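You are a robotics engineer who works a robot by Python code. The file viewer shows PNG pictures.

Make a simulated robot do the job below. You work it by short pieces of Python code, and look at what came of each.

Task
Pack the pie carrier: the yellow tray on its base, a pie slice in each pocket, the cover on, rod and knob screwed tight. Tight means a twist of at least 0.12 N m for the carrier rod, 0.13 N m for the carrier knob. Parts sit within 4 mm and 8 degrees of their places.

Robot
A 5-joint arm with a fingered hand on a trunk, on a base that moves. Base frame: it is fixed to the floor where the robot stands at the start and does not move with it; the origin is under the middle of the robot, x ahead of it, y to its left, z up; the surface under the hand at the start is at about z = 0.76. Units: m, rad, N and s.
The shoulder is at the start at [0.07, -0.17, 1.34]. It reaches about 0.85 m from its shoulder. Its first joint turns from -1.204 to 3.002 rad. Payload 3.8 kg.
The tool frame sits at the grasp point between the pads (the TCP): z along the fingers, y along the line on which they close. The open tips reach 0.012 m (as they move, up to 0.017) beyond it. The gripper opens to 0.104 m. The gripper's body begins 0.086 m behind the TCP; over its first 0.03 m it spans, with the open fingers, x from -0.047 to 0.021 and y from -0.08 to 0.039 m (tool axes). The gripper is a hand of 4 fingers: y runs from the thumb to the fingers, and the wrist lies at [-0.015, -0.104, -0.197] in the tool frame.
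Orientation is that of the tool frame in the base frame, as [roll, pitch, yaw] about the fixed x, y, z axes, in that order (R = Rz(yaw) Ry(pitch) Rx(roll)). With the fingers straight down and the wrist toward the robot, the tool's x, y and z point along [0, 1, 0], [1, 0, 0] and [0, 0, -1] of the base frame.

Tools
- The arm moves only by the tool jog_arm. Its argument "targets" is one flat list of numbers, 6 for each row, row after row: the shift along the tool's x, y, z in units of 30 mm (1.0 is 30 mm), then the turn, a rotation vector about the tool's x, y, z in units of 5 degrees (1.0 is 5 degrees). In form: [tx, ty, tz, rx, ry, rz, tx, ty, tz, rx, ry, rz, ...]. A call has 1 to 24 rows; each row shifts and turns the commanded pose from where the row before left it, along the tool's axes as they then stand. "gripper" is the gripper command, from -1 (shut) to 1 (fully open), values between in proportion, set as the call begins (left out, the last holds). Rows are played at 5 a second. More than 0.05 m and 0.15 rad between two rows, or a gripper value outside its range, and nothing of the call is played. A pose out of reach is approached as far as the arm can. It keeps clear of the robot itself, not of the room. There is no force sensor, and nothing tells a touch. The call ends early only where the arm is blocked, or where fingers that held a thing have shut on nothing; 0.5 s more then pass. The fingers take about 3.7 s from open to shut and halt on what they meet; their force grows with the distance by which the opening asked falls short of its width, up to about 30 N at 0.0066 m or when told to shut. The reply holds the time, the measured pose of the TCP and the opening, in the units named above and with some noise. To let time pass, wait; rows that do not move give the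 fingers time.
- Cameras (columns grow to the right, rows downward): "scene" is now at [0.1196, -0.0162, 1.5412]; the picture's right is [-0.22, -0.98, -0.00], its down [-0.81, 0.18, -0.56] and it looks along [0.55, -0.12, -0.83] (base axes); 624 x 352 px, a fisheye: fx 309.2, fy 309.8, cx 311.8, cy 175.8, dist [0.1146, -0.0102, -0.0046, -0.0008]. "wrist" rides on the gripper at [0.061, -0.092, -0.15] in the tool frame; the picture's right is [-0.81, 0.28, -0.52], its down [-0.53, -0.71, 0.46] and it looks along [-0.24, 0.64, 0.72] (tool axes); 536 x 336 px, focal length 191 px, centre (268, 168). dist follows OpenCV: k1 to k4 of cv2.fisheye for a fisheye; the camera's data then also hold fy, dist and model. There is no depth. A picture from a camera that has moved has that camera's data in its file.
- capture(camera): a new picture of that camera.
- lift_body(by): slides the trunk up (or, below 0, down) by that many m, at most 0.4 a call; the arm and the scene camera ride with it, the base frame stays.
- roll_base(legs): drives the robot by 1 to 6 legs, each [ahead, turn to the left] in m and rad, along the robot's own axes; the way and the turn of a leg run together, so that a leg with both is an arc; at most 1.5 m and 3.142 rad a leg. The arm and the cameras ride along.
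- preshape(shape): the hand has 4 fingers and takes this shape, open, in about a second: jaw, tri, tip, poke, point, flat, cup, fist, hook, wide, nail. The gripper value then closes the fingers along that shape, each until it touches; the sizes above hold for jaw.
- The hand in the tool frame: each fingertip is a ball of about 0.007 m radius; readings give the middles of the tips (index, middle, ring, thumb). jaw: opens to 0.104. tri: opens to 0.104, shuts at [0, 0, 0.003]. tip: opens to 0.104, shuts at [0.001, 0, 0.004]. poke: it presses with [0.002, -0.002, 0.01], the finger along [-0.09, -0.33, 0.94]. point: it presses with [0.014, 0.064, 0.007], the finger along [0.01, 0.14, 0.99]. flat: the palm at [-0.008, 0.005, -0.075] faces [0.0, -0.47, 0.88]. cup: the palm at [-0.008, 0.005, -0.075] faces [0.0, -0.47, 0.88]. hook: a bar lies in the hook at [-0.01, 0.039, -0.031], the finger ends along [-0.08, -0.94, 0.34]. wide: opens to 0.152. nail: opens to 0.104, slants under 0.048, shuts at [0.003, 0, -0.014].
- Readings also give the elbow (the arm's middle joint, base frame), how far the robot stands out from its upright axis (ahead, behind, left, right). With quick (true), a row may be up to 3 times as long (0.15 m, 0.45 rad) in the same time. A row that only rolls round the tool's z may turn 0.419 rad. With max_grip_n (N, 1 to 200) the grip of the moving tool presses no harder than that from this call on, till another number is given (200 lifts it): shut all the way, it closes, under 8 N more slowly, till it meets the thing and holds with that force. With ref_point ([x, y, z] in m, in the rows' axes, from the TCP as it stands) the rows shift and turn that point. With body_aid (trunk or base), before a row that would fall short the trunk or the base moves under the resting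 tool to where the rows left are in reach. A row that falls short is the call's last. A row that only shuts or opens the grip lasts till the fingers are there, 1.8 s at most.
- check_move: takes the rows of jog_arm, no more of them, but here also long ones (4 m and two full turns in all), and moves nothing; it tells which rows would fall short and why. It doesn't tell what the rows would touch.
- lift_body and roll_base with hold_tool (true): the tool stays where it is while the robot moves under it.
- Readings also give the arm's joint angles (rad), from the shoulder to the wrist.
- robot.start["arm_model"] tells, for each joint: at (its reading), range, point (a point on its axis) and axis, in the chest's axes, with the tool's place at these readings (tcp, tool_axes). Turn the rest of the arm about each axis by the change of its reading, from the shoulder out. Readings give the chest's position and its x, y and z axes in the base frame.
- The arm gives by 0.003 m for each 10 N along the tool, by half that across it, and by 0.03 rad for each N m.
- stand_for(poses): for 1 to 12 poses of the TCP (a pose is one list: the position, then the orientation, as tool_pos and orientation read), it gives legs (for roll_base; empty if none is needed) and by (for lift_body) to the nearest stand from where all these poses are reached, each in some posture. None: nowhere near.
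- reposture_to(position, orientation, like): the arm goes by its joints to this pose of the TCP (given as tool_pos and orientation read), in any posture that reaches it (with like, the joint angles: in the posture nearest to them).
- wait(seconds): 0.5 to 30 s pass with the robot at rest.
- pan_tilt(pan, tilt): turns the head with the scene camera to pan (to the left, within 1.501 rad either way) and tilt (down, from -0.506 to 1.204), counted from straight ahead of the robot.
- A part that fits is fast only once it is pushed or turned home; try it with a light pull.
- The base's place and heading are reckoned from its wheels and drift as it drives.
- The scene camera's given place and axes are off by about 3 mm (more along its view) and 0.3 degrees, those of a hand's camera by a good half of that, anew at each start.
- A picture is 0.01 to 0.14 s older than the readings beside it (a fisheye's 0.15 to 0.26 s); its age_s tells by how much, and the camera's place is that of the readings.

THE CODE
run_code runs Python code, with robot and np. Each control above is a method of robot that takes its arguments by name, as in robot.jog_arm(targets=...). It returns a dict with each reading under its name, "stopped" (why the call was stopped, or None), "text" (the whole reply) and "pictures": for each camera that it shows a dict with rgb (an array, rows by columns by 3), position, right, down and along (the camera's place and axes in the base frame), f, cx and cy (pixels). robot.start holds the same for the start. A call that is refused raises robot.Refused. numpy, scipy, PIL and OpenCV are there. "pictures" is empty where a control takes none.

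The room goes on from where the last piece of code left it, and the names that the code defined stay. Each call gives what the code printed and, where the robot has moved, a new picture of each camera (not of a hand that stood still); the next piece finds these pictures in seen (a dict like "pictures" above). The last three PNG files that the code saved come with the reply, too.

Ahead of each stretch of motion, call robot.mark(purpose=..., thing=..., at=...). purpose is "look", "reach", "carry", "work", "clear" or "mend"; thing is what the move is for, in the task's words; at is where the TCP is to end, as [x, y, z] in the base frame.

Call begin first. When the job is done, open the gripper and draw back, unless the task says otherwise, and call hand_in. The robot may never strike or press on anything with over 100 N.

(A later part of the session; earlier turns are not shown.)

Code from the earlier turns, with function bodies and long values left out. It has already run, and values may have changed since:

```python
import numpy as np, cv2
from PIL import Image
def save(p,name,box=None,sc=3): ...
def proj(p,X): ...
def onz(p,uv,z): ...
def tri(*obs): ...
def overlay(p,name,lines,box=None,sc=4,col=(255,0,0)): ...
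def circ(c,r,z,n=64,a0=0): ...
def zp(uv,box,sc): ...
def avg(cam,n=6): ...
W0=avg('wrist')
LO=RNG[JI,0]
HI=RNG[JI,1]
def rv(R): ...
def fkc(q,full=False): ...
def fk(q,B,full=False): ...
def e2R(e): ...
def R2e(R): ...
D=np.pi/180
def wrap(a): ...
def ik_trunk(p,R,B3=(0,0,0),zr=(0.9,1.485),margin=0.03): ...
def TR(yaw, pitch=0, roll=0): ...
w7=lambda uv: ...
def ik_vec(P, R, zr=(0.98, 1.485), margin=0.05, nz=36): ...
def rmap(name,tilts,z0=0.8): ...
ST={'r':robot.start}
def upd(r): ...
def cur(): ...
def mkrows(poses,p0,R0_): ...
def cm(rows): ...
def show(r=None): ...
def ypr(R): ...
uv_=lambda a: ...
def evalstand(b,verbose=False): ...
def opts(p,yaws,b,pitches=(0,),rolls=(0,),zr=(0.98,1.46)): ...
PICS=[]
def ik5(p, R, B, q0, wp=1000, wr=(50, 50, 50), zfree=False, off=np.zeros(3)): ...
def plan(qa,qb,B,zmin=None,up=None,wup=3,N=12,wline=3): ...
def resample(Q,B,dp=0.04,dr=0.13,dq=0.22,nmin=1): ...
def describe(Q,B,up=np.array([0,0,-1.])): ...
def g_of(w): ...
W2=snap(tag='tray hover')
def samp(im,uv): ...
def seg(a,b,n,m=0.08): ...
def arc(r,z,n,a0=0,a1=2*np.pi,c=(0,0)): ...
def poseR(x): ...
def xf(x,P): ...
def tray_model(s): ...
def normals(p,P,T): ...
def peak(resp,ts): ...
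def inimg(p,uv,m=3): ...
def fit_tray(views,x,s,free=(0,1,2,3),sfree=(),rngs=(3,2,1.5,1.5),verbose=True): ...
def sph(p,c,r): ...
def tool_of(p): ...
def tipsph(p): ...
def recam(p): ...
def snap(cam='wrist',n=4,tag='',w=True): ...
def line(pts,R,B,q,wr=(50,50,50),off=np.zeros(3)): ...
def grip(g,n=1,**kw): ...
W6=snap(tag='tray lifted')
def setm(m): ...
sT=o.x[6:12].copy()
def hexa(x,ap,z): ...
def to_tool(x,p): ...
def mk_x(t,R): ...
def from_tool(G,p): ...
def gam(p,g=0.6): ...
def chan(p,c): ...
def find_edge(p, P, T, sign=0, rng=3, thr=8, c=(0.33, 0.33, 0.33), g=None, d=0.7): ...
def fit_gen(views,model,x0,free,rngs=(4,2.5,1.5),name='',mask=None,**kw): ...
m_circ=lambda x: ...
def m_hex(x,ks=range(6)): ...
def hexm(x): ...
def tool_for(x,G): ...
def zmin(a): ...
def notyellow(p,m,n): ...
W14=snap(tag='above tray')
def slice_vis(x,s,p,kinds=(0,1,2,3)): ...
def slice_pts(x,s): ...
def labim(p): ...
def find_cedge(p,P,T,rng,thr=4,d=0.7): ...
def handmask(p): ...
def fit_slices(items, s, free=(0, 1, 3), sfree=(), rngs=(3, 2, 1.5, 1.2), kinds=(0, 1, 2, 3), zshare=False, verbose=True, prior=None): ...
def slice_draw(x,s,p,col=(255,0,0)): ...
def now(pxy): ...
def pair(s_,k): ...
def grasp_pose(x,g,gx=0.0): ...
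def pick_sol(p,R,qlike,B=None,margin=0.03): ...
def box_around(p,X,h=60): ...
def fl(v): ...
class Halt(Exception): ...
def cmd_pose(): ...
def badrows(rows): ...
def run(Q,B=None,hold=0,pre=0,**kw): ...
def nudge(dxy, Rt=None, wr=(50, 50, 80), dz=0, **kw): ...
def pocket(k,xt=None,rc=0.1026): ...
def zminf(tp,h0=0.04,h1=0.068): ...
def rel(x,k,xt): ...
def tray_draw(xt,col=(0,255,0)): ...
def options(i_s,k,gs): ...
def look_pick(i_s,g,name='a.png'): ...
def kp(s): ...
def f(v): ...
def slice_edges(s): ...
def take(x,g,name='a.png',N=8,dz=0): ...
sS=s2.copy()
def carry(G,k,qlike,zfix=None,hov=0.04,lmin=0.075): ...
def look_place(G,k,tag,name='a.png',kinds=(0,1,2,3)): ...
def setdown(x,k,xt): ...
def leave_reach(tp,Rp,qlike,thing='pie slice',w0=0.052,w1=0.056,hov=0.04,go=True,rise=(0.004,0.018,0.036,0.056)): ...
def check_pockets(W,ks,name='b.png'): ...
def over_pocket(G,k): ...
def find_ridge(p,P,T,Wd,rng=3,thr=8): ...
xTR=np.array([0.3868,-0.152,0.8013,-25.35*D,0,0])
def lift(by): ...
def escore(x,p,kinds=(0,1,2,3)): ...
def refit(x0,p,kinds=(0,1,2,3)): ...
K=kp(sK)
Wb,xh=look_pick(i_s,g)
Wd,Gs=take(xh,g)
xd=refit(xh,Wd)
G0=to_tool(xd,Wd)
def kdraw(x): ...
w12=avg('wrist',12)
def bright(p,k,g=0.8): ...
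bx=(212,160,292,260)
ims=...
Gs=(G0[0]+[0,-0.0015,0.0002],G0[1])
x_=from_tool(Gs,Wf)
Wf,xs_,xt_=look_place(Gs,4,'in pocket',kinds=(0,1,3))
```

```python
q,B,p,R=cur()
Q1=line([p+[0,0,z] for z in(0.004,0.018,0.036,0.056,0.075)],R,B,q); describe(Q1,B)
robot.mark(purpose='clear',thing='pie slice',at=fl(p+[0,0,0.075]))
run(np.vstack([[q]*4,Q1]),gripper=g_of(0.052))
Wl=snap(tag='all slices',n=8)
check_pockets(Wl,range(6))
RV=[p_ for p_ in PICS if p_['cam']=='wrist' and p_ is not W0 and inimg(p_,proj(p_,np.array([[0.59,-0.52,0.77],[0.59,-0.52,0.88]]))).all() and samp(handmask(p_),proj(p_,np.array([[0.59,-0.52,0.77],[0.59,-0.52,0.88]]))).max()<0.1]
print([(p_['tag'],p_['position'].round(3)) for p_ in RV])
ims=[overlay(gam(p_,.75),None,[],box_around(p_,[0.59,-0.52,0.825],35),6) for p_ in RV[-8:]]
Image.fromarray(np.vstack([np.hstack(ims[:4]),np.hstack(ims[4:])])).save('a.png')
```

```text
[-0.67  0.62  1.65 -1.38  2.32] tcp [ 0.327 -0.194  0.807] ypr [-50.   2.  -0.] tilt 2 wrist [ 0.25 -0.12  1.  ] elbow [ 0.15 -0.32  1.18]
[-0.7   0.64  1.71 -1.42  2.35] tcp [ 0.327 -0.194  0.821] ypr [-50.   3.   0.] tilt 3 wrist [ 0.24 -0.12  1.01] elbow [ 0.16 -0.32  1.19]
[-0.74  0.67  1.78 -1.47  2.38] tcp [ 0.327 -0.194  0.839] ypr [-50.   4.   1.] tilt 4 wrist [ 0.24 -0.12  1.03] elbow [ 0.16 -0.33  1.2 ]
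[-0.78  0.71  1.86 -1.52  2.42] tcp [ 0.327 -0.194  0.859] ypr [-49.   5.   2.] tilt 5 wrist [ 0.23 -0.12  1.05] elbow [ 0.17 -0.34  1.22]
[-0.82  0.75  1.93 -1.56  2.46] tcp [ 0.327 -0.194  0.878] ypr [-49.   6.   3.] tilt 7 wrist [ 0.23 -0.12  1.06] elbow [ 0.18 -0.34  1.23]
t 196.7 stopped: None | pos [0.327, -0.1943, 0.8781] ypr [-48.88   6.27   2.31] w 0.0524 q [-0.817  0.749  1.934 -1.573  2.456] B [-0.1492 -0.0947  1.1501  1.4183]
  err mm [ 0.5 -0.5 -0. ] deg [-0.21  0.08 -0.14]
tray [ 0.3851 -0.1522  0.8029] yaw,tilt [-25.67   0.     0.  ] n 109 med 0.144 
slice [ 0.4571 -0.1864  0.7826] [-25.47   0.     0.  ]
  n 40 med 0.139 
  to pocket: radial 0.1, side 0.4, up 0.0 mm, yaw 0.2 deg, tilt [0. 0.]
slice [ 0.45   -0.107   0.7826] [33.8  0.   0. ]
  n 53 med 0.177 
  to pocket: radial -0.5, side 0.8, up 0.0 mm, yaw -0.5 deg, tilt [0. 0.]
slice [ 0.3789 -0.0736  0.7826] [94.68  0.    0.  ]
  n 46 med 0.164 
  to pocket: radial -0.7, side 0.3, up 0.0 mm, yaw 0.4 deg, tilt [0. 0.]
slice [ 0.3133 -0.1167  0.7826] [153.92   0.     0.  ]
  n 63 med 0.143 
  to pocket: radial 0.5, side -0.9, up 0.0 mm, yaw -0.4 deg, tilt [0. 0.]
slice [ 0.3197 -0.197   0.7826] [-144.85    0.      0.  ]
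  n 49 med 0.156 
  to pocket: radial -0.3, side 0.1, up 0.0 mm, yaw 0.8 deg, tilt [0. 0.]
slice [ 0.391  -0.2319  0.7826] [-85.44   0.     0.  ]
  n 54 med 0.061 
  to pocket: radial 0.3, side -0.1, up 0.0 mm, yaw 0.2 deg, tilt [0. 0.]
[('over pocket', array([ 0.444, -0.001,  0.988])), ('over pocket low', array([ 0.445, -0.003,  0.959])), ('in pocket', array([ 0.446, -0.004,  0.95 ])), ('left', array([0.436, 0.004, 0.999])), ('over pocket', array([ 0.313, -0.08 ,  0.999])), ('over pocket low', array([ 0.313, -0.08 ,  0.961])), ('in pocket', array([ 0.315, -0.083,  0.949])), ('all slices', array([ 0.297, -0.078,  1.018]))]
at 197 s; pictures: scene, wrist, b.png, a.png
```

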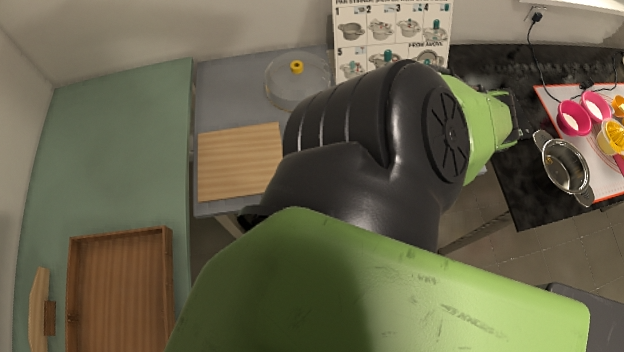

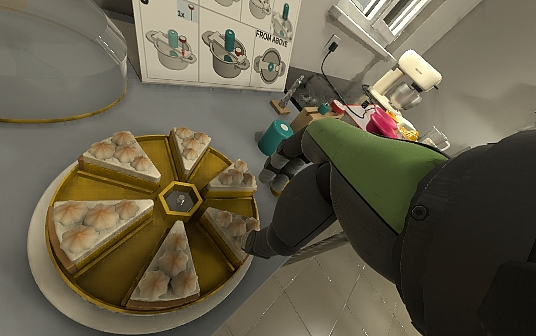

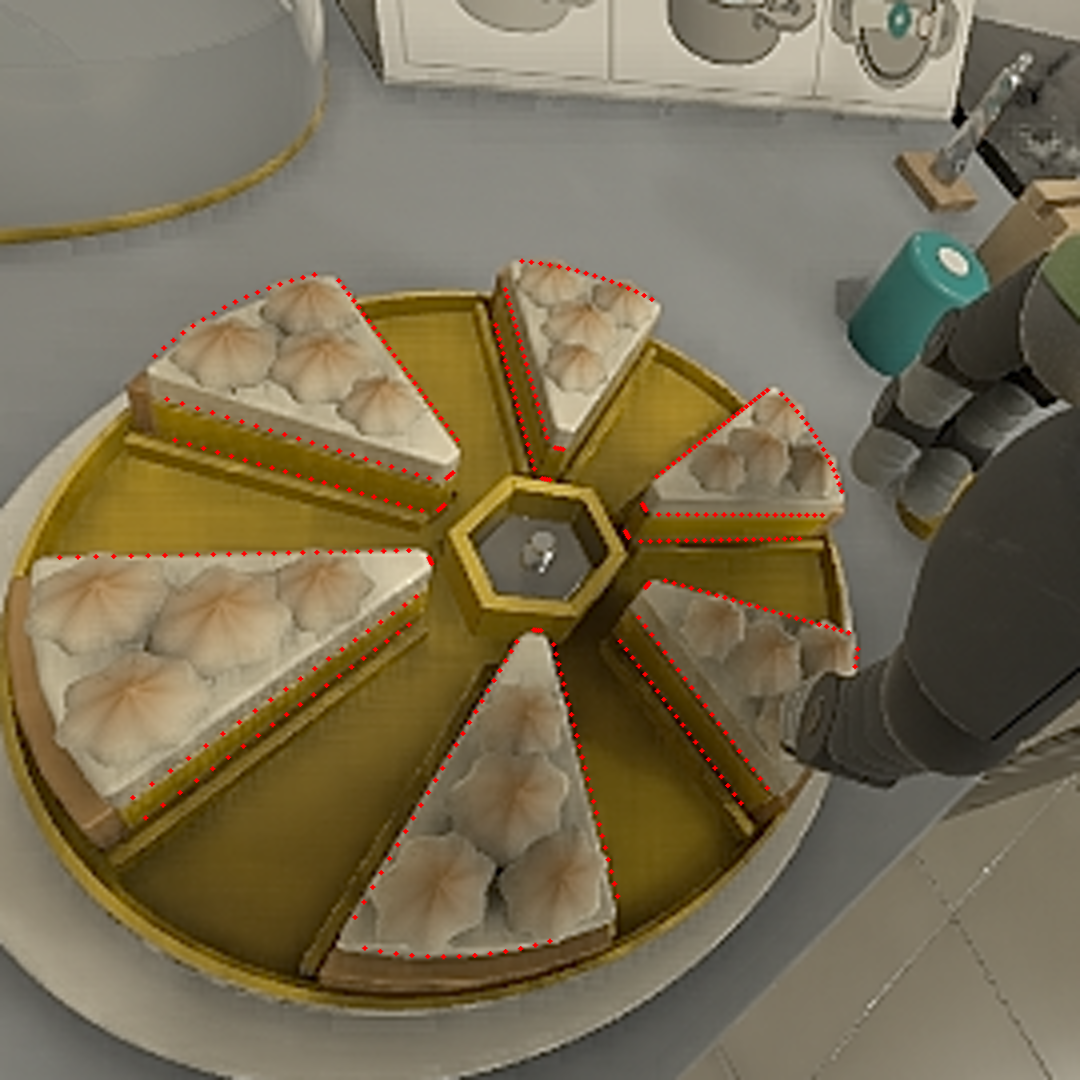

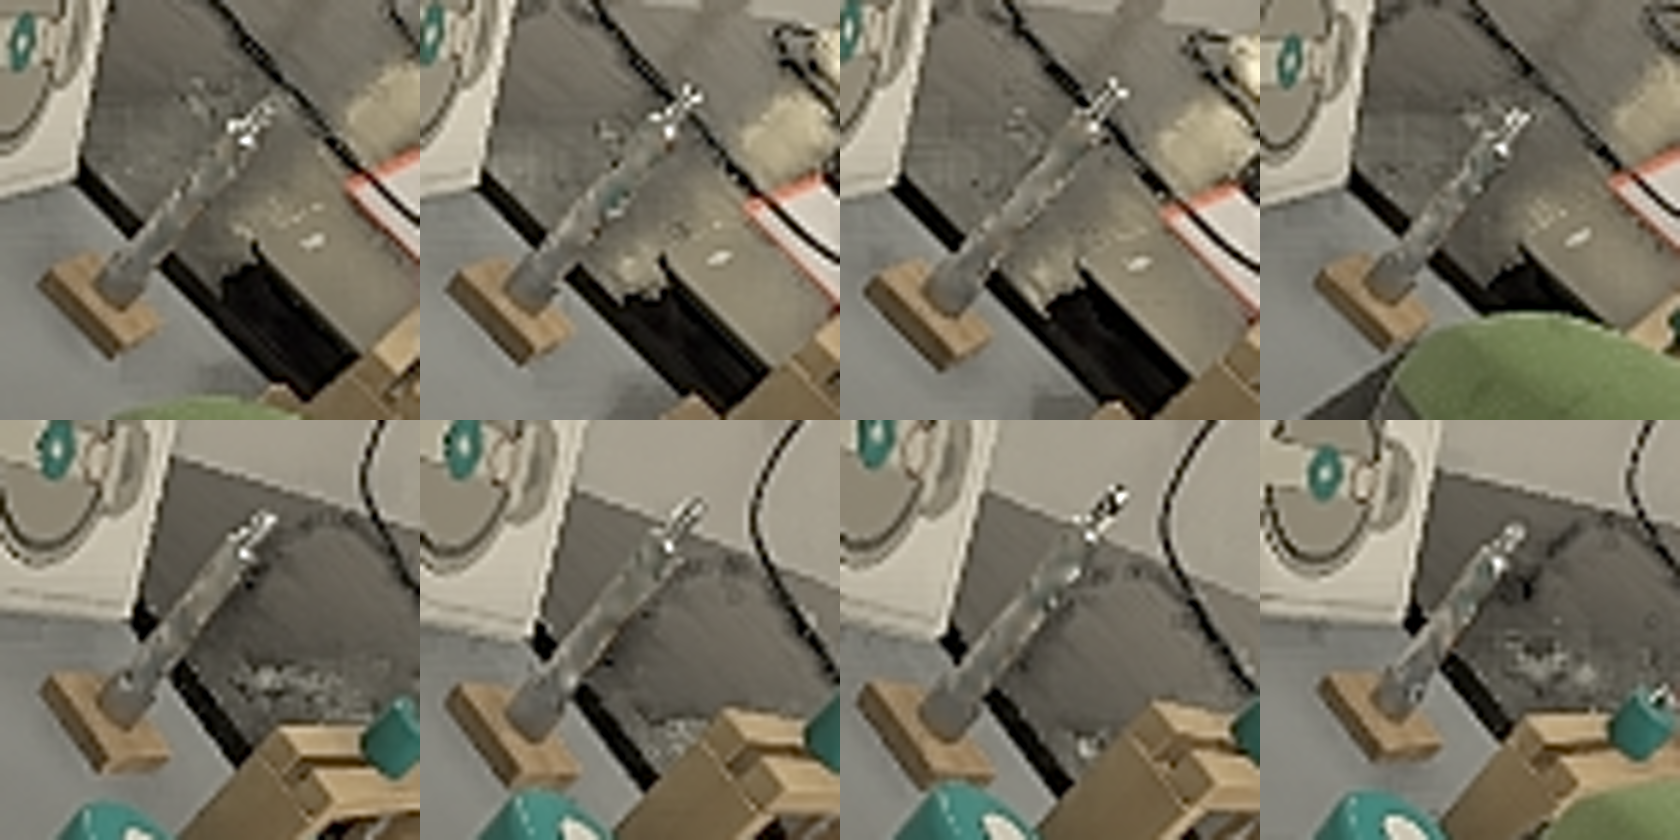

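```python
V=RV[-8:]; BX=[box_around(p_,[0.59,-0.52,0.825],35) for p_ in V]
def u8(j,uv): return (V[j],zp((uv[0]-420*(j%4),uv[1]-420*(j//4)),BX[j],6))
print('top',tri(u8(1,(692,93)),u8(2,(1117,86)),u8(3,(1520,114)),u8(4,(268,516)),u8(5,(696,504)),u8(6,(1120,491)),u8(7,(1516,530))))
print('shoulder',tri(u8(0,(240,133)),u8(1,(664,124)),u8(2,(1088,120)),u8(4,(240,548)),u8(5,(665,540)),u8(6,(1088,530)),u8(7,(1496,560))))
print('foot',tri(u8(0,(113,297)),u8(1,(523,301)),u8(2,(941,305)),u8(3,(1384,290)),u8(4,(116,715)),u8(5,(528,727)),u8(6,(939,728)),u8(7,(1391,708))))
print('block corners',tri(u8(2,(880,262)),u8(6,(877,672)),u8(7,(1330,668))),tri(u8(2,(953,352)),u8(6,(950,772)),u8(7,(1396,745))))
print('rack corner',tri(u8(4,(288,727)),u8(6,(1157,703)),u8(7,(1537,720)),(V[2],zp((830,520),(290,40),10))))
print('teal top',tri((Wl,np.array([283.,128])),(V[6],np.array([312.,88])),(V[2],zp((640,790),(290,40),10))))
print('sheet corners',tri(u8(2,(897,182)),u8(6,(943,638)),u8(7,(1404,615))),tri((Wl,np.array([142.,82])),(W14,np.array([237.,117]))),tri((PICS[27],np.array([413.,9])),(PICS[31],np.array([401.,105]))))
save(PICS[31],'c.png',None,2)
CV=[W14,PICS[27],PICS[31],W6,W2,PICS[33]]
ims=[overlay(gam(p_,.75),None,[circ((0.654,-0.04),0.02,0.867),circ((0.654,-0.04),0.009,0.867),circ((0.654,-0.04),0.02,0.845)],box_around(p_,[0.654,-0.04,0.86],26),9) for p_ in CV]
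Image.fromarray(np.vstack([np.hstack(ims[:3]),np.hstack(ims[3:])])).save('a.png')
```

```text
top (array([ 0.6032, -0.516 ,  0.8696]), [array([ 0.2 , -0.23]), array([-0.02,  0.22]), array([ 0.16, -0.25]), array([-0.16,  0.45]), array([ 0.11, -0.29]), array([-0.4 ,  0.54]), array([ 0.02, -0.32])])
shoulder (array([ 0.6034, -0.5156,  0.8551]), [array([ 0.08, -0.17]), array([-0. ,  0.2]), array([-0.25,  0.38]), array([0.19, 0.35]), array([ 0.4 , -0.34]), array([-0.21,  0.33]), array([-0.26, -0.61])])
foot (array([ 0.6006, -0.5157,  0.7702]), [array([-0.12, -0.53]), array([0.12, 0.02]), array([ 0.  , -0.03]), array([0.12, 0.24]), array([0.11, 0.32]), array([-0.1 , -0.28]), array([0.12, 0.15]), array([-0.24,  0.08])])
block corners (array([ 0.626 , -0.4918,  0.7711]), [array([-0.05,  0.37]), array([-0.15,  0.11]), array([ 0.17, -0.41])]) (array([ 0.5814, -0.5115,  0.764 ]), [array([ 0.42, -0.59]), array([-0.55,  0.32]), array([0.08, 0.22])])
rack corner (array([ 0.4928, -0.4359,  0.8614]), [array([0.06, 0.09]), array([0.68, 0.16]), array([-0.32, -0.64]), array([-0.41,  0.52])])
teal top (array([ 0.4729, -0.3835,  0.8212]), [array([ 0.4 , -0.85]), array([-0.48,  0.38]), array([-0.02,  0.62])])
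sheet corners (array([ 0.6836, -0.5941,  0.7654]), [array([-0.26,  0.17]), array([ 0.36, -0.67]), array([-0.04,  0.42])]) (array([ 0.627 , -0.1716,  0.7703]), [array([-0.32, -0.37]), array([0.14, 0.32])]) (array([ 0.4503, -0.0874,  1.0266]), [array([ 81.43, -21.22]), array([-48.89,   1.88])])
at 197 s; pictures: c.png, a.png
```

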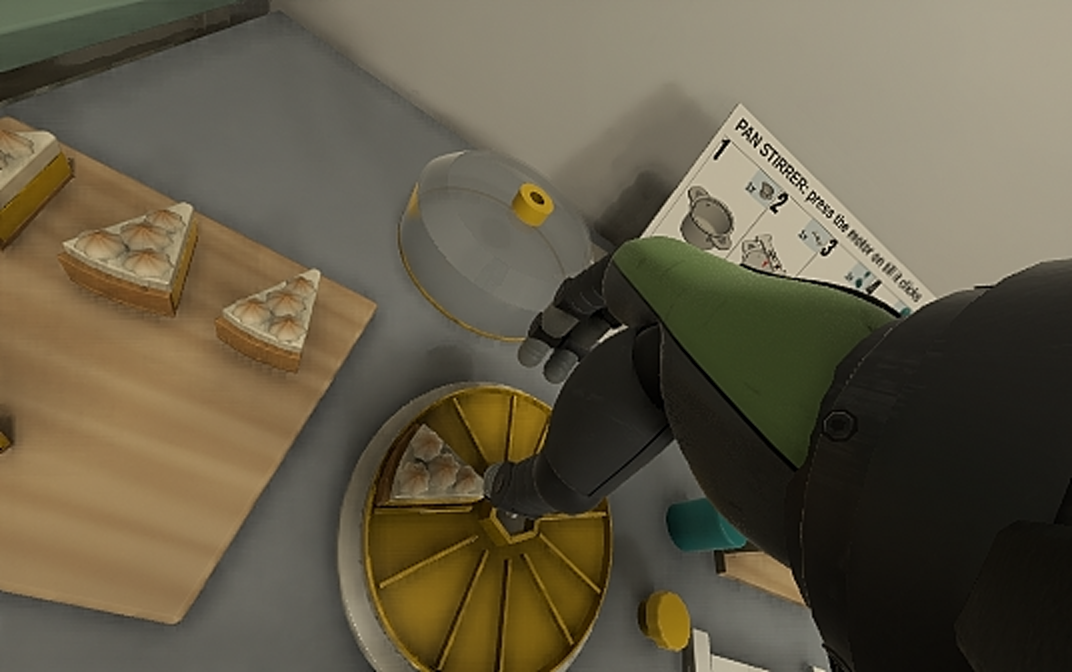

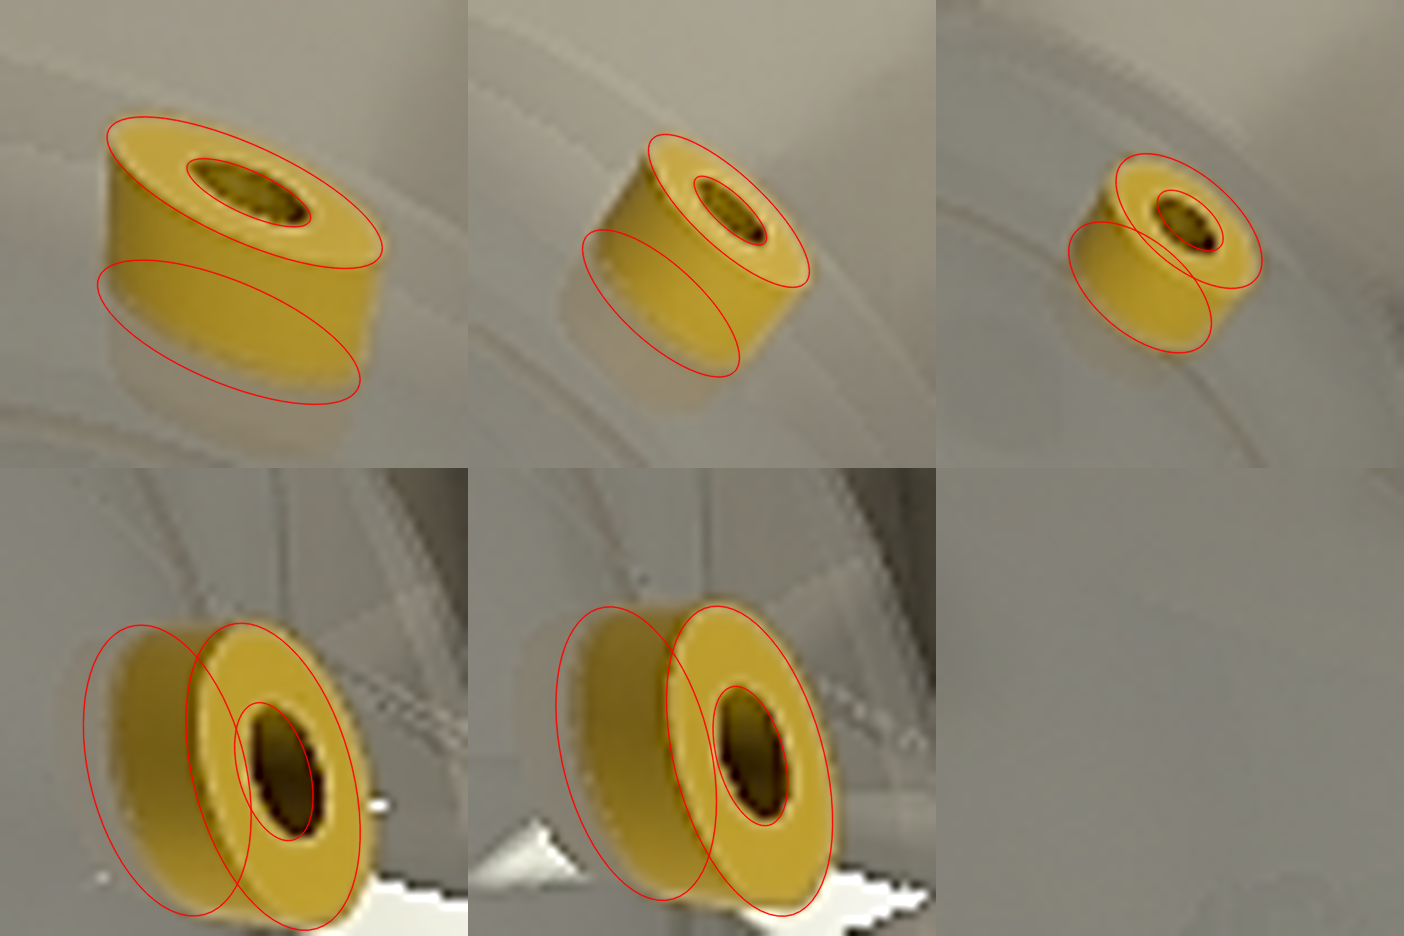

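```python
B=cur()[1]; CC=np.array([0.386,-0.152])
print('rod pick')
for h in(66,55,45,35,25):
    print(h); opts((0.602,-0.516,0.847),range(-60,31,5),(B[0],B[1],h*D),(2,),(0,))
print('screw: chest z against yaw')
for h in(66,60,54,48,42,36,30,24):
    o_=[]
    for y in range(170,-131,-15):
        s_=ik_trunk(np.r_[CC,0.866],TR(y,2,0),(B[0],B[1],h*D),zr=(0.95,1.6),margin=0.02)
        if s_: o_.append('%d:%s'%(y,'/'.join('%.3f'%z for q_,z in s_)))
    print(h,' '.join(o_))
```

```text
rod pick
66
    -5 2 0 [([2.04, 1.84, 0.42, -1.33, -0.76], 1.008), ([2.1, 1.91, 0.12, -1.01, -0.85], 1.116)]
55
    -10 2 0 [([-1.1, 1.37, 0.48, 0.47, 2.36], 1.213)]
    -5 2 0 [([-1.05, 1.36, 0.4, 0.58, 2.25], 1.202)]
    0 2 0 [([-1.01, 1.36, 0.31, 0.7, 2.17], 1.183)]
    5 2 0 [([-0.98, 1.38, 0.2, 0.86, 2.1], 1.152)]
    10 2 0 [([2.12, 1.63, 0.27, -1.37, -0.98], 0.997)]
45
    -5 2 0 [([-1.09, 1.57, 0.64, 0.42, 2.32], 1.197)]
    0 2 0 [([-1.04, 1.56, 0.59, 0.52, 2.21], 1.185)]
    5 2 0 [([-1.01, 1.55, 0.52, 0.63, 2.13], 1.17)]
    10 2 0 [([-0.98, 1.56, 0.44, 0.76, 2.06], 1.148)]
    15 2 0 [([-0.96, 1.58, 0.33, 0.92, 2.0], 1.114)]
35
    -60 2 0 [([0.83, 0.91, 0.09, -0.75, 1.01], 1.279)]
    0 2 0 [([-1.07, 1.79, 0.74, 0.45, 2.3], 1.156)]
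    5 2 0 [([-1.03, 1.78, 0.69, 0.55, 2.21], 1.139)]
    10 2 0 [([-1.0, 1.78, 0.63, 0.67, 2.14], 1.119)]
    15 2 0 [([-0.97, 1.79, 0.54, 0.8, 2.07], 1.091)]
    20 2 0 [([-0.95, 1.83, 0.39, 1.01, 2.04], 1.038)]
25
    -60 2 0 [([0.95, 0.9, 0.91, -1.55, 0.81], 1.043), ([0.76, 0.81, 0.66, -1.18, 0.98], 1.205)]
    -55 2 0 [([1.06, 0.92, 0.93, -1.61, 0.66], 0.988), ([0.78, 0.78, 0.49, -0.97, 0.92], 1.253)]
    -50 2 0 [([0.84, 0.76, 0.29, -0.78, 0.82], 1.279)]
    0 2 0 [([-1.08, 2.05, 0.8, 0.47, 2.41], 1.107)]
    5 2 0 [([-1.03, 2.04, 0.75, 0.58, 2.33], 1.082)]
    10 2 0 [([-0.99, 2.04, 0.68, 0.71, 2.26], 1.05)]
    15 2 0 [([-0.96, 2.07, 0.52, 0.92, 2.21], 0.993)]
screw: chest z against yaw
66 95:1.394 80:1.422 65:1.455 50:1.502 35:1.592 -25:1.428 -40:1.470 -55:1.515 -70:1.566 -85:1.590
60 95:1.372 80:1.394 65:1.419 50:1.450 35:1.516 -10:1.371 -25:1.406 -40:1.430 -55:1.461 -70:1.505 -85:1.558
54 110:1.331 95:1.347 80:1.365 65:1.382 50:1.399 35:1.422 -10:1.370 -25:1.377 -40:1.383 -55:1.397 -70:1.426 -85:1.479 -100:1.542
48 110:1.303 95:1.318 80:1.332 65:1.343 50:1.350 35:1.350 20:1.331 5:1.297/1.384 -10:1.358 -25:1.340 -40:1.324 -55:1.315 -100:1.443 -115:1.523
42 125:1.258 110:1.269 95:1.282 80:1.294 65:1.303 50:1.304 35:1.295 20:1.276 5:1.403 -10:1.335 -25:1.288 -130:1.499
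36 140:1.207 125:1.209 110:1.221 95:1.237 80:1.250 65:1.258 50:1.257 35:1.249 20:1.245 5:1.407 -10:1.297 -25:1.204
30 155:1.140 140:1.112 125:1.121 110:1.146 95:1.172 80:1.192 65:1.203 50:1.207 35:1.206 20:1.220 5:1.396 -10:1.230
24 95:1.019 80:1.095 65:1.126 50:1.142 35:1.156 20:1.192 5:1.363
at 197 s; pictures: none, as the robot has not moved
```

```python
lib22=r'''
def jac(q,B):
    p,R,P,A=fk(q,B,True); return p,R,np.vstack([np.cross(A,p-P).T,A.T])
def ikf(p,R,B,q,W=np.array([1000,1000,1000,20,20,100.]),off=np.zeros(3),it=12,mg=0.025):
    q=np.array(q,float)
    for i in range(it):
        pp,RR,P,A=fk(q,B,True); pp=pp+RR@off; J=np.vstack([np.cross(A,pp-P).T,A.T])*W[:,None]; e=W*np.r_[p-pp,rv(R@RR.T)]
        fr=np.ones(5,bool); dq=np.zeros(5)
        for k in range(3):
            dq[fr]=np.linalg.solve(J[:,fr].T@J[:,fr]+1e-2*np.eye(fr.sum()),J[:,fr].T@(e-J[:,~fr]@dq[~fr]))
            c=np.clip(q+dq,LO+mg,HI-mg)-q; hit=abs(c-dq)>1e-9
            dq=c
            if not hit.any(): break
            fr&=~hit
        q=q+dq*min(1,0.3/(abs(dq).max()+1e-9))
        if abs(dq).max()<1e-4: break
    pp,RR=fk(q,B); return q,pp+RR@off-p,rv(RR@R.T)
'''
open('lib22.py','w').write(lib22); exec(lib22)
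def sweep(p,Bx,pt=2,rl=0,y0=60,lo=-130,hi=170,st=10):
    q0,_,_=ikf(p,TR(y0,pt,rl),Bx,[-0.9,1.4,1.8,0,1.3],it=25); out={}
    for rg in(range(y0,hi+1,st),range(y0,lo-1,-st)):
        q=q0
        for y in rg:
            q,ep,er=ikf(p,TR(y,pt,rl),Bx,q); t=np.linalg.norm(er)/D+1000*np.linalg.norm(ep); out[y]=(t,q)
            if t>6: break
    return dict(sorted(out.items()))
def span(o,lim):
    best=(0,0,0);s=None
    for y,(t,q) in o.items():
        if t<lim:
            s=y if s is None else s; best=max(best,(y-s,s,y))
        else: s=None
    return best
res=[]
for fw in(0,0.05,-0.05):
  for h in range(38,62,2):
    for z in np.arange(1.26,1.44,0.015):
        Bx=np.array([B[0]+fw,B[1],h*D,z]); o=sweep(np.r_[CC,0.866],Bx); res.append((span(o,2.0),span(o,3.0),span(o,1.2),fw,h,round(z,3)))
for k in(0,1,2):
    res.sort(key=lambda t:-t[k][0]); print(*res[:8],sep='\n'); print()
```

```text
((120, -70, 50), (130, -70, 60), (70, -20, 50), 0, 50, np.float64(1.365))
((120, -70, 50), (130, -70, 60), (30, -20, 10), 0, 52, np.float64(1.38))
((100, -40, 60), (130, -70, 60), (20, 30, 50), 0, 48, np.float64(1.35))
((70, -60, 10), (90, -70, 20), (70, -60, 10), 0, 52, np.float64(1.365))
((70, -20, 50), (80, -30, 50), (30, -10, 20), -0.05, 58, np.float64(1.41))
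((60, -60, 0), (70, -60, 10), (40, -50, -10), 0, 54, np.float64(1.38))
((60, -60, 0), (130, -70, 60), (20, -60, -40), 0, 54, np.float64(1.395))
((60, 0, 60), (80, -10, 70), (50, 10, 60), 0.05, 44, np.float64(1.335))

((120, -70, 50), (130, -70, 60), (70, -20, 50), 0, 50, np.float64(1.365))
((120, -70, 50), (130, -70, 60), (30, -20, 10), 0, 52, np.float64(1.38))
((100, -40, 60), (130, -70, 60), (20, 30, 50), 0, 48, np.float64(1.35))
((60, -60, 0), (130, -70, 60), (20, -60, -40), 0, 54, np.float64(1.395))
((20, -70, -50), (120, -70, 50), (10, -70, -60), 0, 54, np.float64(1.41))
((30, 30, 60), (100, -40, 60), (10, 40, 50), 0, 46, np.float64(1.335))
((30, 10, 40), (100, -50, 50), (20, 20, 40), -0.05, 54, np.float64(1.38))
((70, -60, 10), (90, -70, 20), (70, -60, 10), 0, 52, np.float64(1.365))

((120, -70, 50), (130, -70, 60), (70, -20, 50), 0, 50, np.float64(1.365))
((70, -60, 10), (90, -70, 20), (70, -60, 10), 0, 52, np.float64(1.365))
((60, 0, 60), (80, -10, 70), (50, 10, 60), 0.05, 44, np.float64(1.335))
((60, -60, 0), (70, -60, 10), (40, -50, -10), 0, 54, np.float64(1.38))
((50, 10, 60), (60, 0, 60), (40, 20, 60), 0.05, 46, np.float64(1.35))
((120, -70, 50), (130, -70, 60), (30, -20, 10), 0, 52, np.float64(1.38))
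((50, -10, 40), (90, -40, 50), (30, 10, 40), -0.05, 56, np.float64(1.395))
((70, -20, 50), (80, -30, 50), (30, -10, 20), -0.05, 58, np.float64(1.41))
at 197 s; pictures: none, as the robot has not moved
```

```python
RODP=np.array([0.6025,-0.5157,0.847])
robot.mark(purpose='reach',thing='carrier rod',at=fl(RODP))
r=upd(robot.roll_base(legs=[[0.0,float(50.3*D-cur()[1][2])]])); show(); print(r['robot x, y, heading'])
Wn=snap(tag='new heading')
xt_,_=fit_tray([Wn],xTR,sT,free=(0,1,2,3),rngs=(4,3,2,1.5))
overlay(gam(Wn,.75),'a.png',tray_draw(xt_)+[np.array([np.r_[RODP[:2],0.771],np.r_[RODP[:2],0.8696]])],(0,0,400,300),3)
q,B,p,R=cur(); opts(RODP,(-10,-5,0,5),B[:3],(2,),(0,))
qg,zg=pick_sol(RODP,TR(-3,2,0),[-1.05,1.46,0.5,0.55,2.25]); Q=resample(plan(q,qg,B,zmin=lambda a:min(0.95,0.878+0.6*np.hypot(*(a-p)[:2]))),B); describe(Q[::2],B)
```

```text
t 198.6 stopped: None | pos [0.2804, -0.3205, 0.8784] ypr [-64.94   6.16   2.48] w 0.0524 q [-0.819  0.749  1.934 -1.569  2.457] B [-0.1489 -0.0942  0.8706  1.4183]
[-0.1486, -0.0935, 0.87]
tray [ 0.3514 -0.173   0.8986] yaw,tilt [153.69   0.     0.  ] n 11 med 0.128 
    -5 2 0 [([-1.07, 1.46, 0.54, 0.49, 2.28], 1.203)]
    0 2 0 [([-1.03, 1.45, 0.47, 0.59, 2.18], 1.19)]
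    5 2 0 [([-0.99, 1.46, 0.39, 0.72, 2.1], 1.171)]
[-0.83  0.8   1.94 -1.57  2.45] tcp [ 0.297 -0.326  0.888] ypr [-62.   8.   2.] tilt 8 wrist [ 0.22 -0.22  1.07] elbow [ 0.11 -0.43  1.24]
[-0.88  0.99  1.92 -1.55  2.43] tcp [ 0.359 -0.347  0.927] ypr [-53.  16.   1.] tilt 16 wrist [ 0.25 -0.23  1.09] elbow [ 0.16 -0.43  1.28]
[-0.93  1.17  1.82 -1.46  2.41] tcp [ 0.426 -0.369  0.958] ypr [-44.  23.  -2.] tilt 23 wrist [ 0.3  -0.25  1.1 ] elbow [ 0.21 -0.42  1.32]
[-0.98  1.31  1.63 -1.23  2.38] tcp [ 0.495 -0.398  0.973] ypr [-34.  26.  -6.] tilt 26 wrist [ 0.35 -0.29  1.11] elbow [ 0.24 -0.4   1.34]
[-1.02  1.39  1.36 -0.84  2.35] tcp [ 0.558 -0.433  0.979] ypr [-24.  22.  -8.] tilt 24 wrist [ 0.41 -0.35  1.12] elbow [ 0.26 -0.39  1.36]
[-1.04  1.43  1.1  -0.42  2.31] tcp [ 0.594 -0.464  0.991] ypr [-17.  16.  -8.] tilt 18 wrist [ 0.45 -0.41  1.15] elbow [ 0.27 -0.39  1.37]
[-1.05  1.45  0.84  0.    2.28] tcp [ 0.609 -0.49   1.015] ypr [-10.   9.  -5.] tilt 11 wrist [ 0.48 -0.46  1.19] elbow [ 0.27 -0.38  1.37]
[-1.05  1.46  0.58  0.42  2.25] tcp [ 0.606 -0.511  1.055] ypr [-4.  3. -1.] tilt 3 wrist [ 0.49 -0.51  1.25] elbow [ 0.27 -0.38  1.37]
at 199 s; pictures: scene, wrist, a.png
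```

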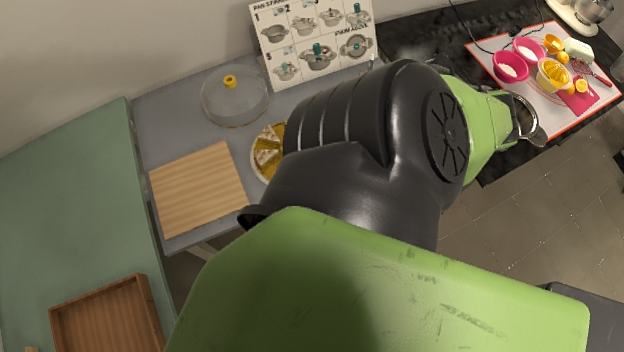

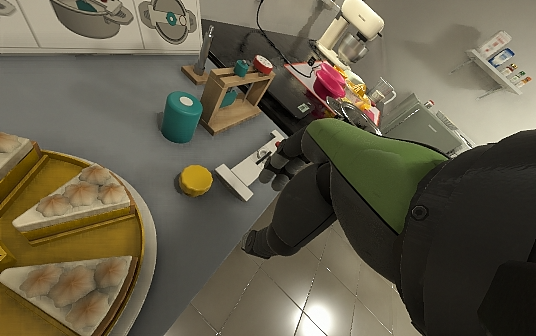

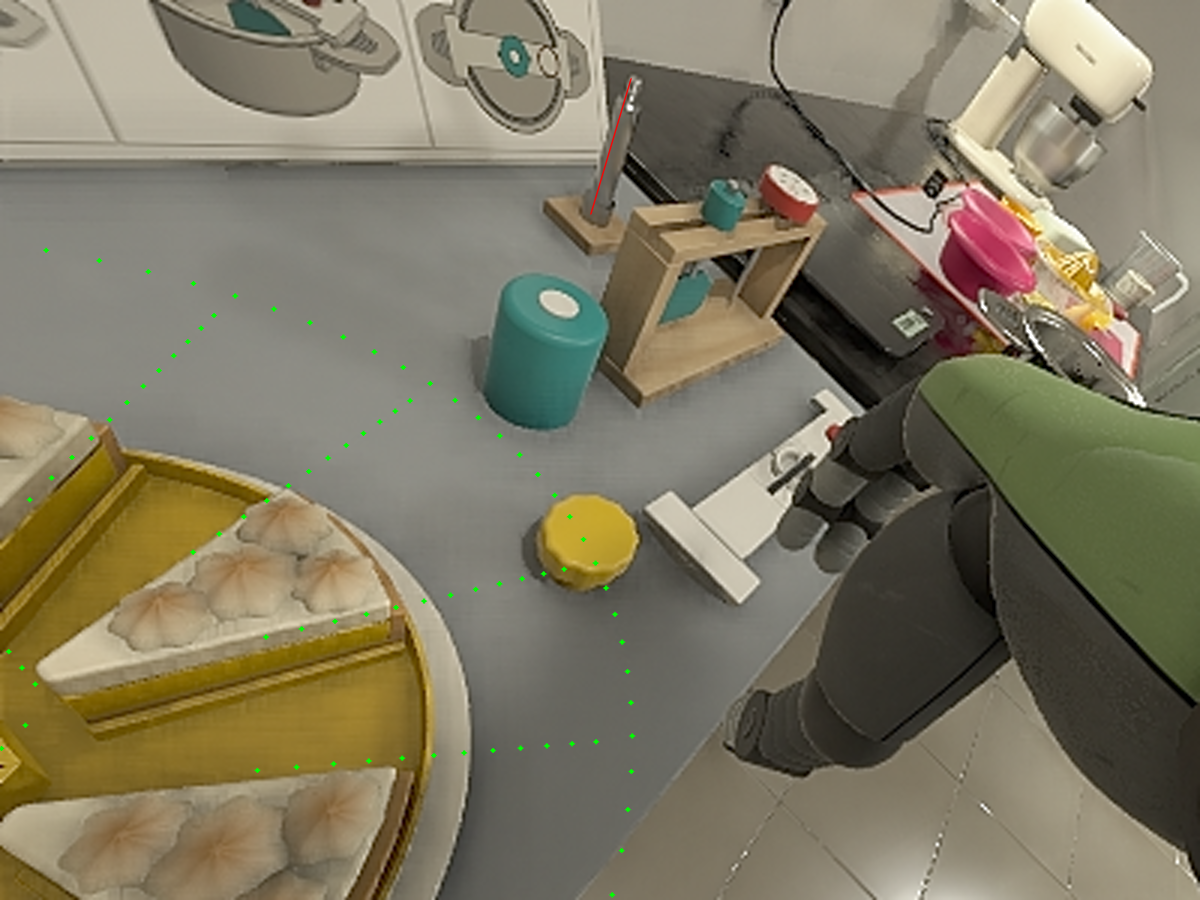

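```python
RODP=np.array([0.600,-0.5195,0.847])
qg,zg=pick_sol(RODP,TR(-3,2,0),[-1.05,1.46,0.5,0.55,2.25]); Q=resample(plan(q,qg,B,zmin=lambda a:min(0.95,0.878+0.6*np.hypot(*(a-p)[:2]))),B)
run(Q,gripper=g_of(0.04))
Wr0=snap(tag='rod high',n=6,w=False)
lift(0.897-cur()[2][2])
Wr1=snap(tag='rod hover',n=8)
def rod_draw(c,z0=0.771,R=np.eye(3),col=(255,0,0),dims=None):
    dims=dims or RD; o=np.r_[c[:2],z0]
    return [(circ((0,0),r_,h_,32)@R.T+o,col) for r_,h_ in dims]
RD=[(0.009,0),(0.009,0.02),(0.007,0.084),(0.0035,0.0985)]
ims=[overlay(gam(w,.7),None,rod_draw(RODP),box_around(w,np.r_[RODP[:2],0.83],40),10) for w in(Wr0,Wr1)]; Image.fromarray(np.hstack(ims)).save('a.png')
```

```text
t 202.7 stopped: None | pos [0.6012, -0.5189, 1.0689] ypr [-2.96  1.87 -0.17] w 0.0409 q [-1.052  1.456  0.51   0.532  2.238] B [-0.1492 -0.095   0.8713  1.4185]
  err mm [1.  0.7 1.6] deg [-0.16  0.16  0.03]
t 205.2 stopped: None | pos [0.6015, -0.5202, 0.8963] ypr [-3.02  1.92 -0.06] w 0.0409 q [-1.052  1.457  0.508  0.532  2.239] B [-0.1504 -0.096   0.8713  1.2463]
at 206 s; pictures: scene, wrist, a.png
```

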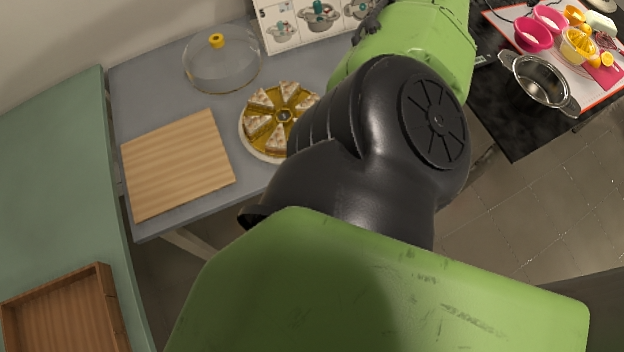

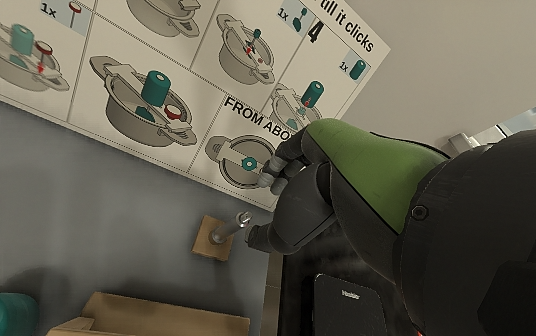

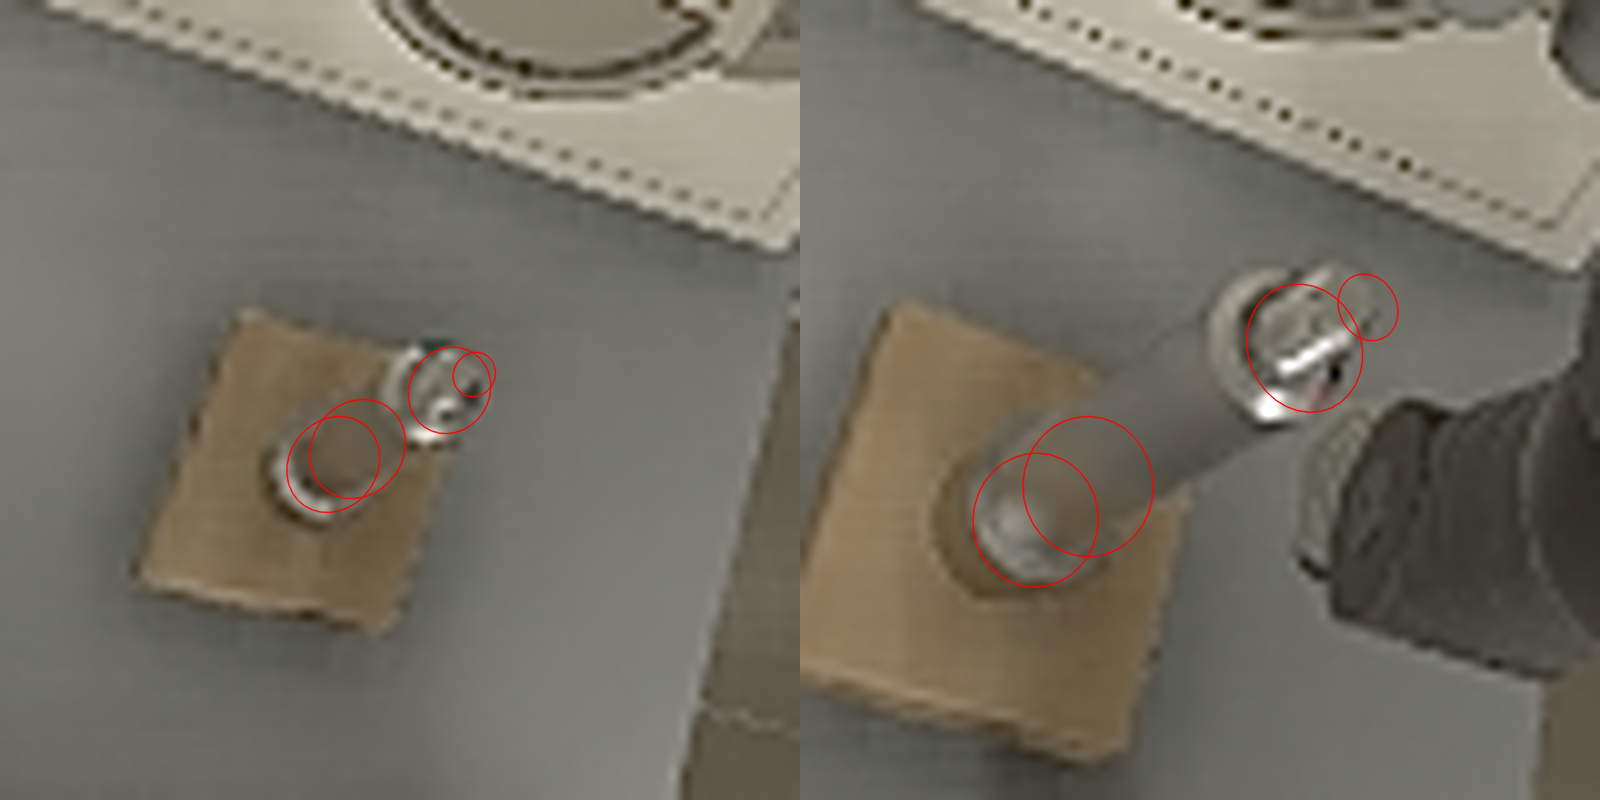

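```python
b0=box_around(Wr0,np.r_[RODP[:2],0.83],40); b1=box_around(Wr1,np.r_[RODP[:2],0.83],40)
print(onz(Wr1,zp((478,346),b1,10),0.855),onz(Wr1,zp((207,521),b1,10),0.771),onz(Wr1,zp((207,521),b1,10),0.769),onz(Wr1,zp((545,300),b1,10),0.8696))
print(onz(Wr0,zp((430,393),b0,10),0.855),onz(Wr0,zp((314,468),b0,10),0.771))
cr=onz(Wr1,zp((478,346),b1,10),0.855); RD=[(0.011,0),(0.011,0.018),(0.0085,0.085),(0.004,0.0996)]
Wr1['rgb']=avg('wrist',16)['rgb']
def stretch(p,box,lo=None,hi=None):
    w=dict(p); c=p['rgb'][box[1]:box[3],box[0]:box[2]]; lo=np.percentile(c,3) if lo is None else lo; hi=np.percentile(c,97) if hi is None else hi
    w['rgb']=255*np.clip((p['rgb']-lo)/(hi-lo),0,1); return w
bx=(200,200,262,255)
Image.fromarray(np.hstack([overlay(stretch(Wr1,bx),None,L_,bx,13) for L_ in([],rod_draw(cr,0.770))])).save('a.png')
```

```text
[ 0.5987 -0.5165  0.855 ] [ 0.5981 -0.5158  0.771 ] [ 0.5988 -0.5163  0.769 ] [ 0.5995 -0.5168  0.8696]
[ 0.5983 -0.5167  0.855 ] [ 0.598  -0.5164  0.771 ]
at 206 s; pictures: a.png
```

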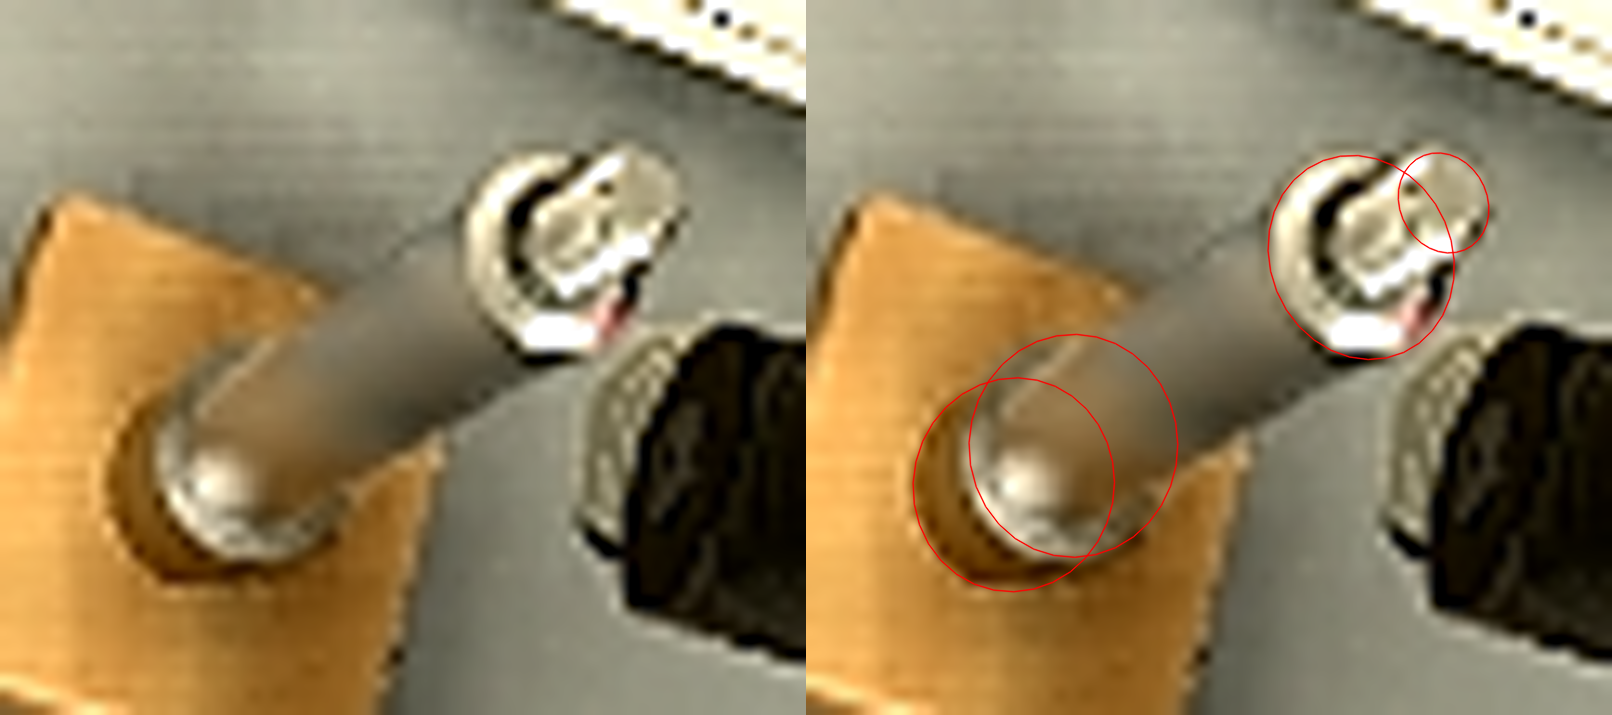

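```python
RD=[(0.0108,0),(0.0108,0.016),(0.0085,0.085),(0.004,0.0996)]
cr=np.array([0.5986,-0.5165,0.770]); q,B,p,R=cur()
tp=np.r_[cr[:2],0.846]-0.0005*R[:,1]
nudge(tp-p,gripper=g_of(0.034))
lift(tp[2]-cur()[2][2])
Wr2=snap(tag='rod pregrasp',n=12); print(ST['r']['fingertips'],tool_of(Wr2)[1].T@(np.r_[cr[:2],0.843]-tool_of(Wr2)[0]))
bx=(215,175,295,250)
Image.fromarray(np.hstack([overlay(stretch(Wr2,bx),None,L_,bx,10) for L_ in([],rod_draw(cr,0.770)+tipsph(Wr2))])).save('a.png')
```

```text
nudge by [-3.5  2.7 -5.7] rot err [0.3  0.39 0.07]
t 207.0 stopped: None | pos [0.5974, -0.5171, 0.891] ypr [-3.1   1.58  0.52] w 0.0349 q [-1.047  1.449  0.52   0.531  2.236] B [-0.1502 -0.0961  0.8713  1.2462]
  err mm [0.1 0.1 0.6] deg [ 0.24 -0.02 -0.17]
t 208.0 stopped: None | pos [0.5974, -0.5172, 0.8438] ypr [-3.1   1.58  0.52] w 0.0349 q [-1.049  1.449  0.518  0.531  2.238] B [-0.1493 -0.0955  0.8713  1.2002]
[[0.0097, 0.0238, 0.0039], [-0.0086, 0.0243, 0.003], [-0.025, -0.0071, -0.0555], [0.0005, -0.0254, 0.0037]] [0.0005 0.0013 0.001 ]
at 208 s; pictures: scene, wrist, a.png
```

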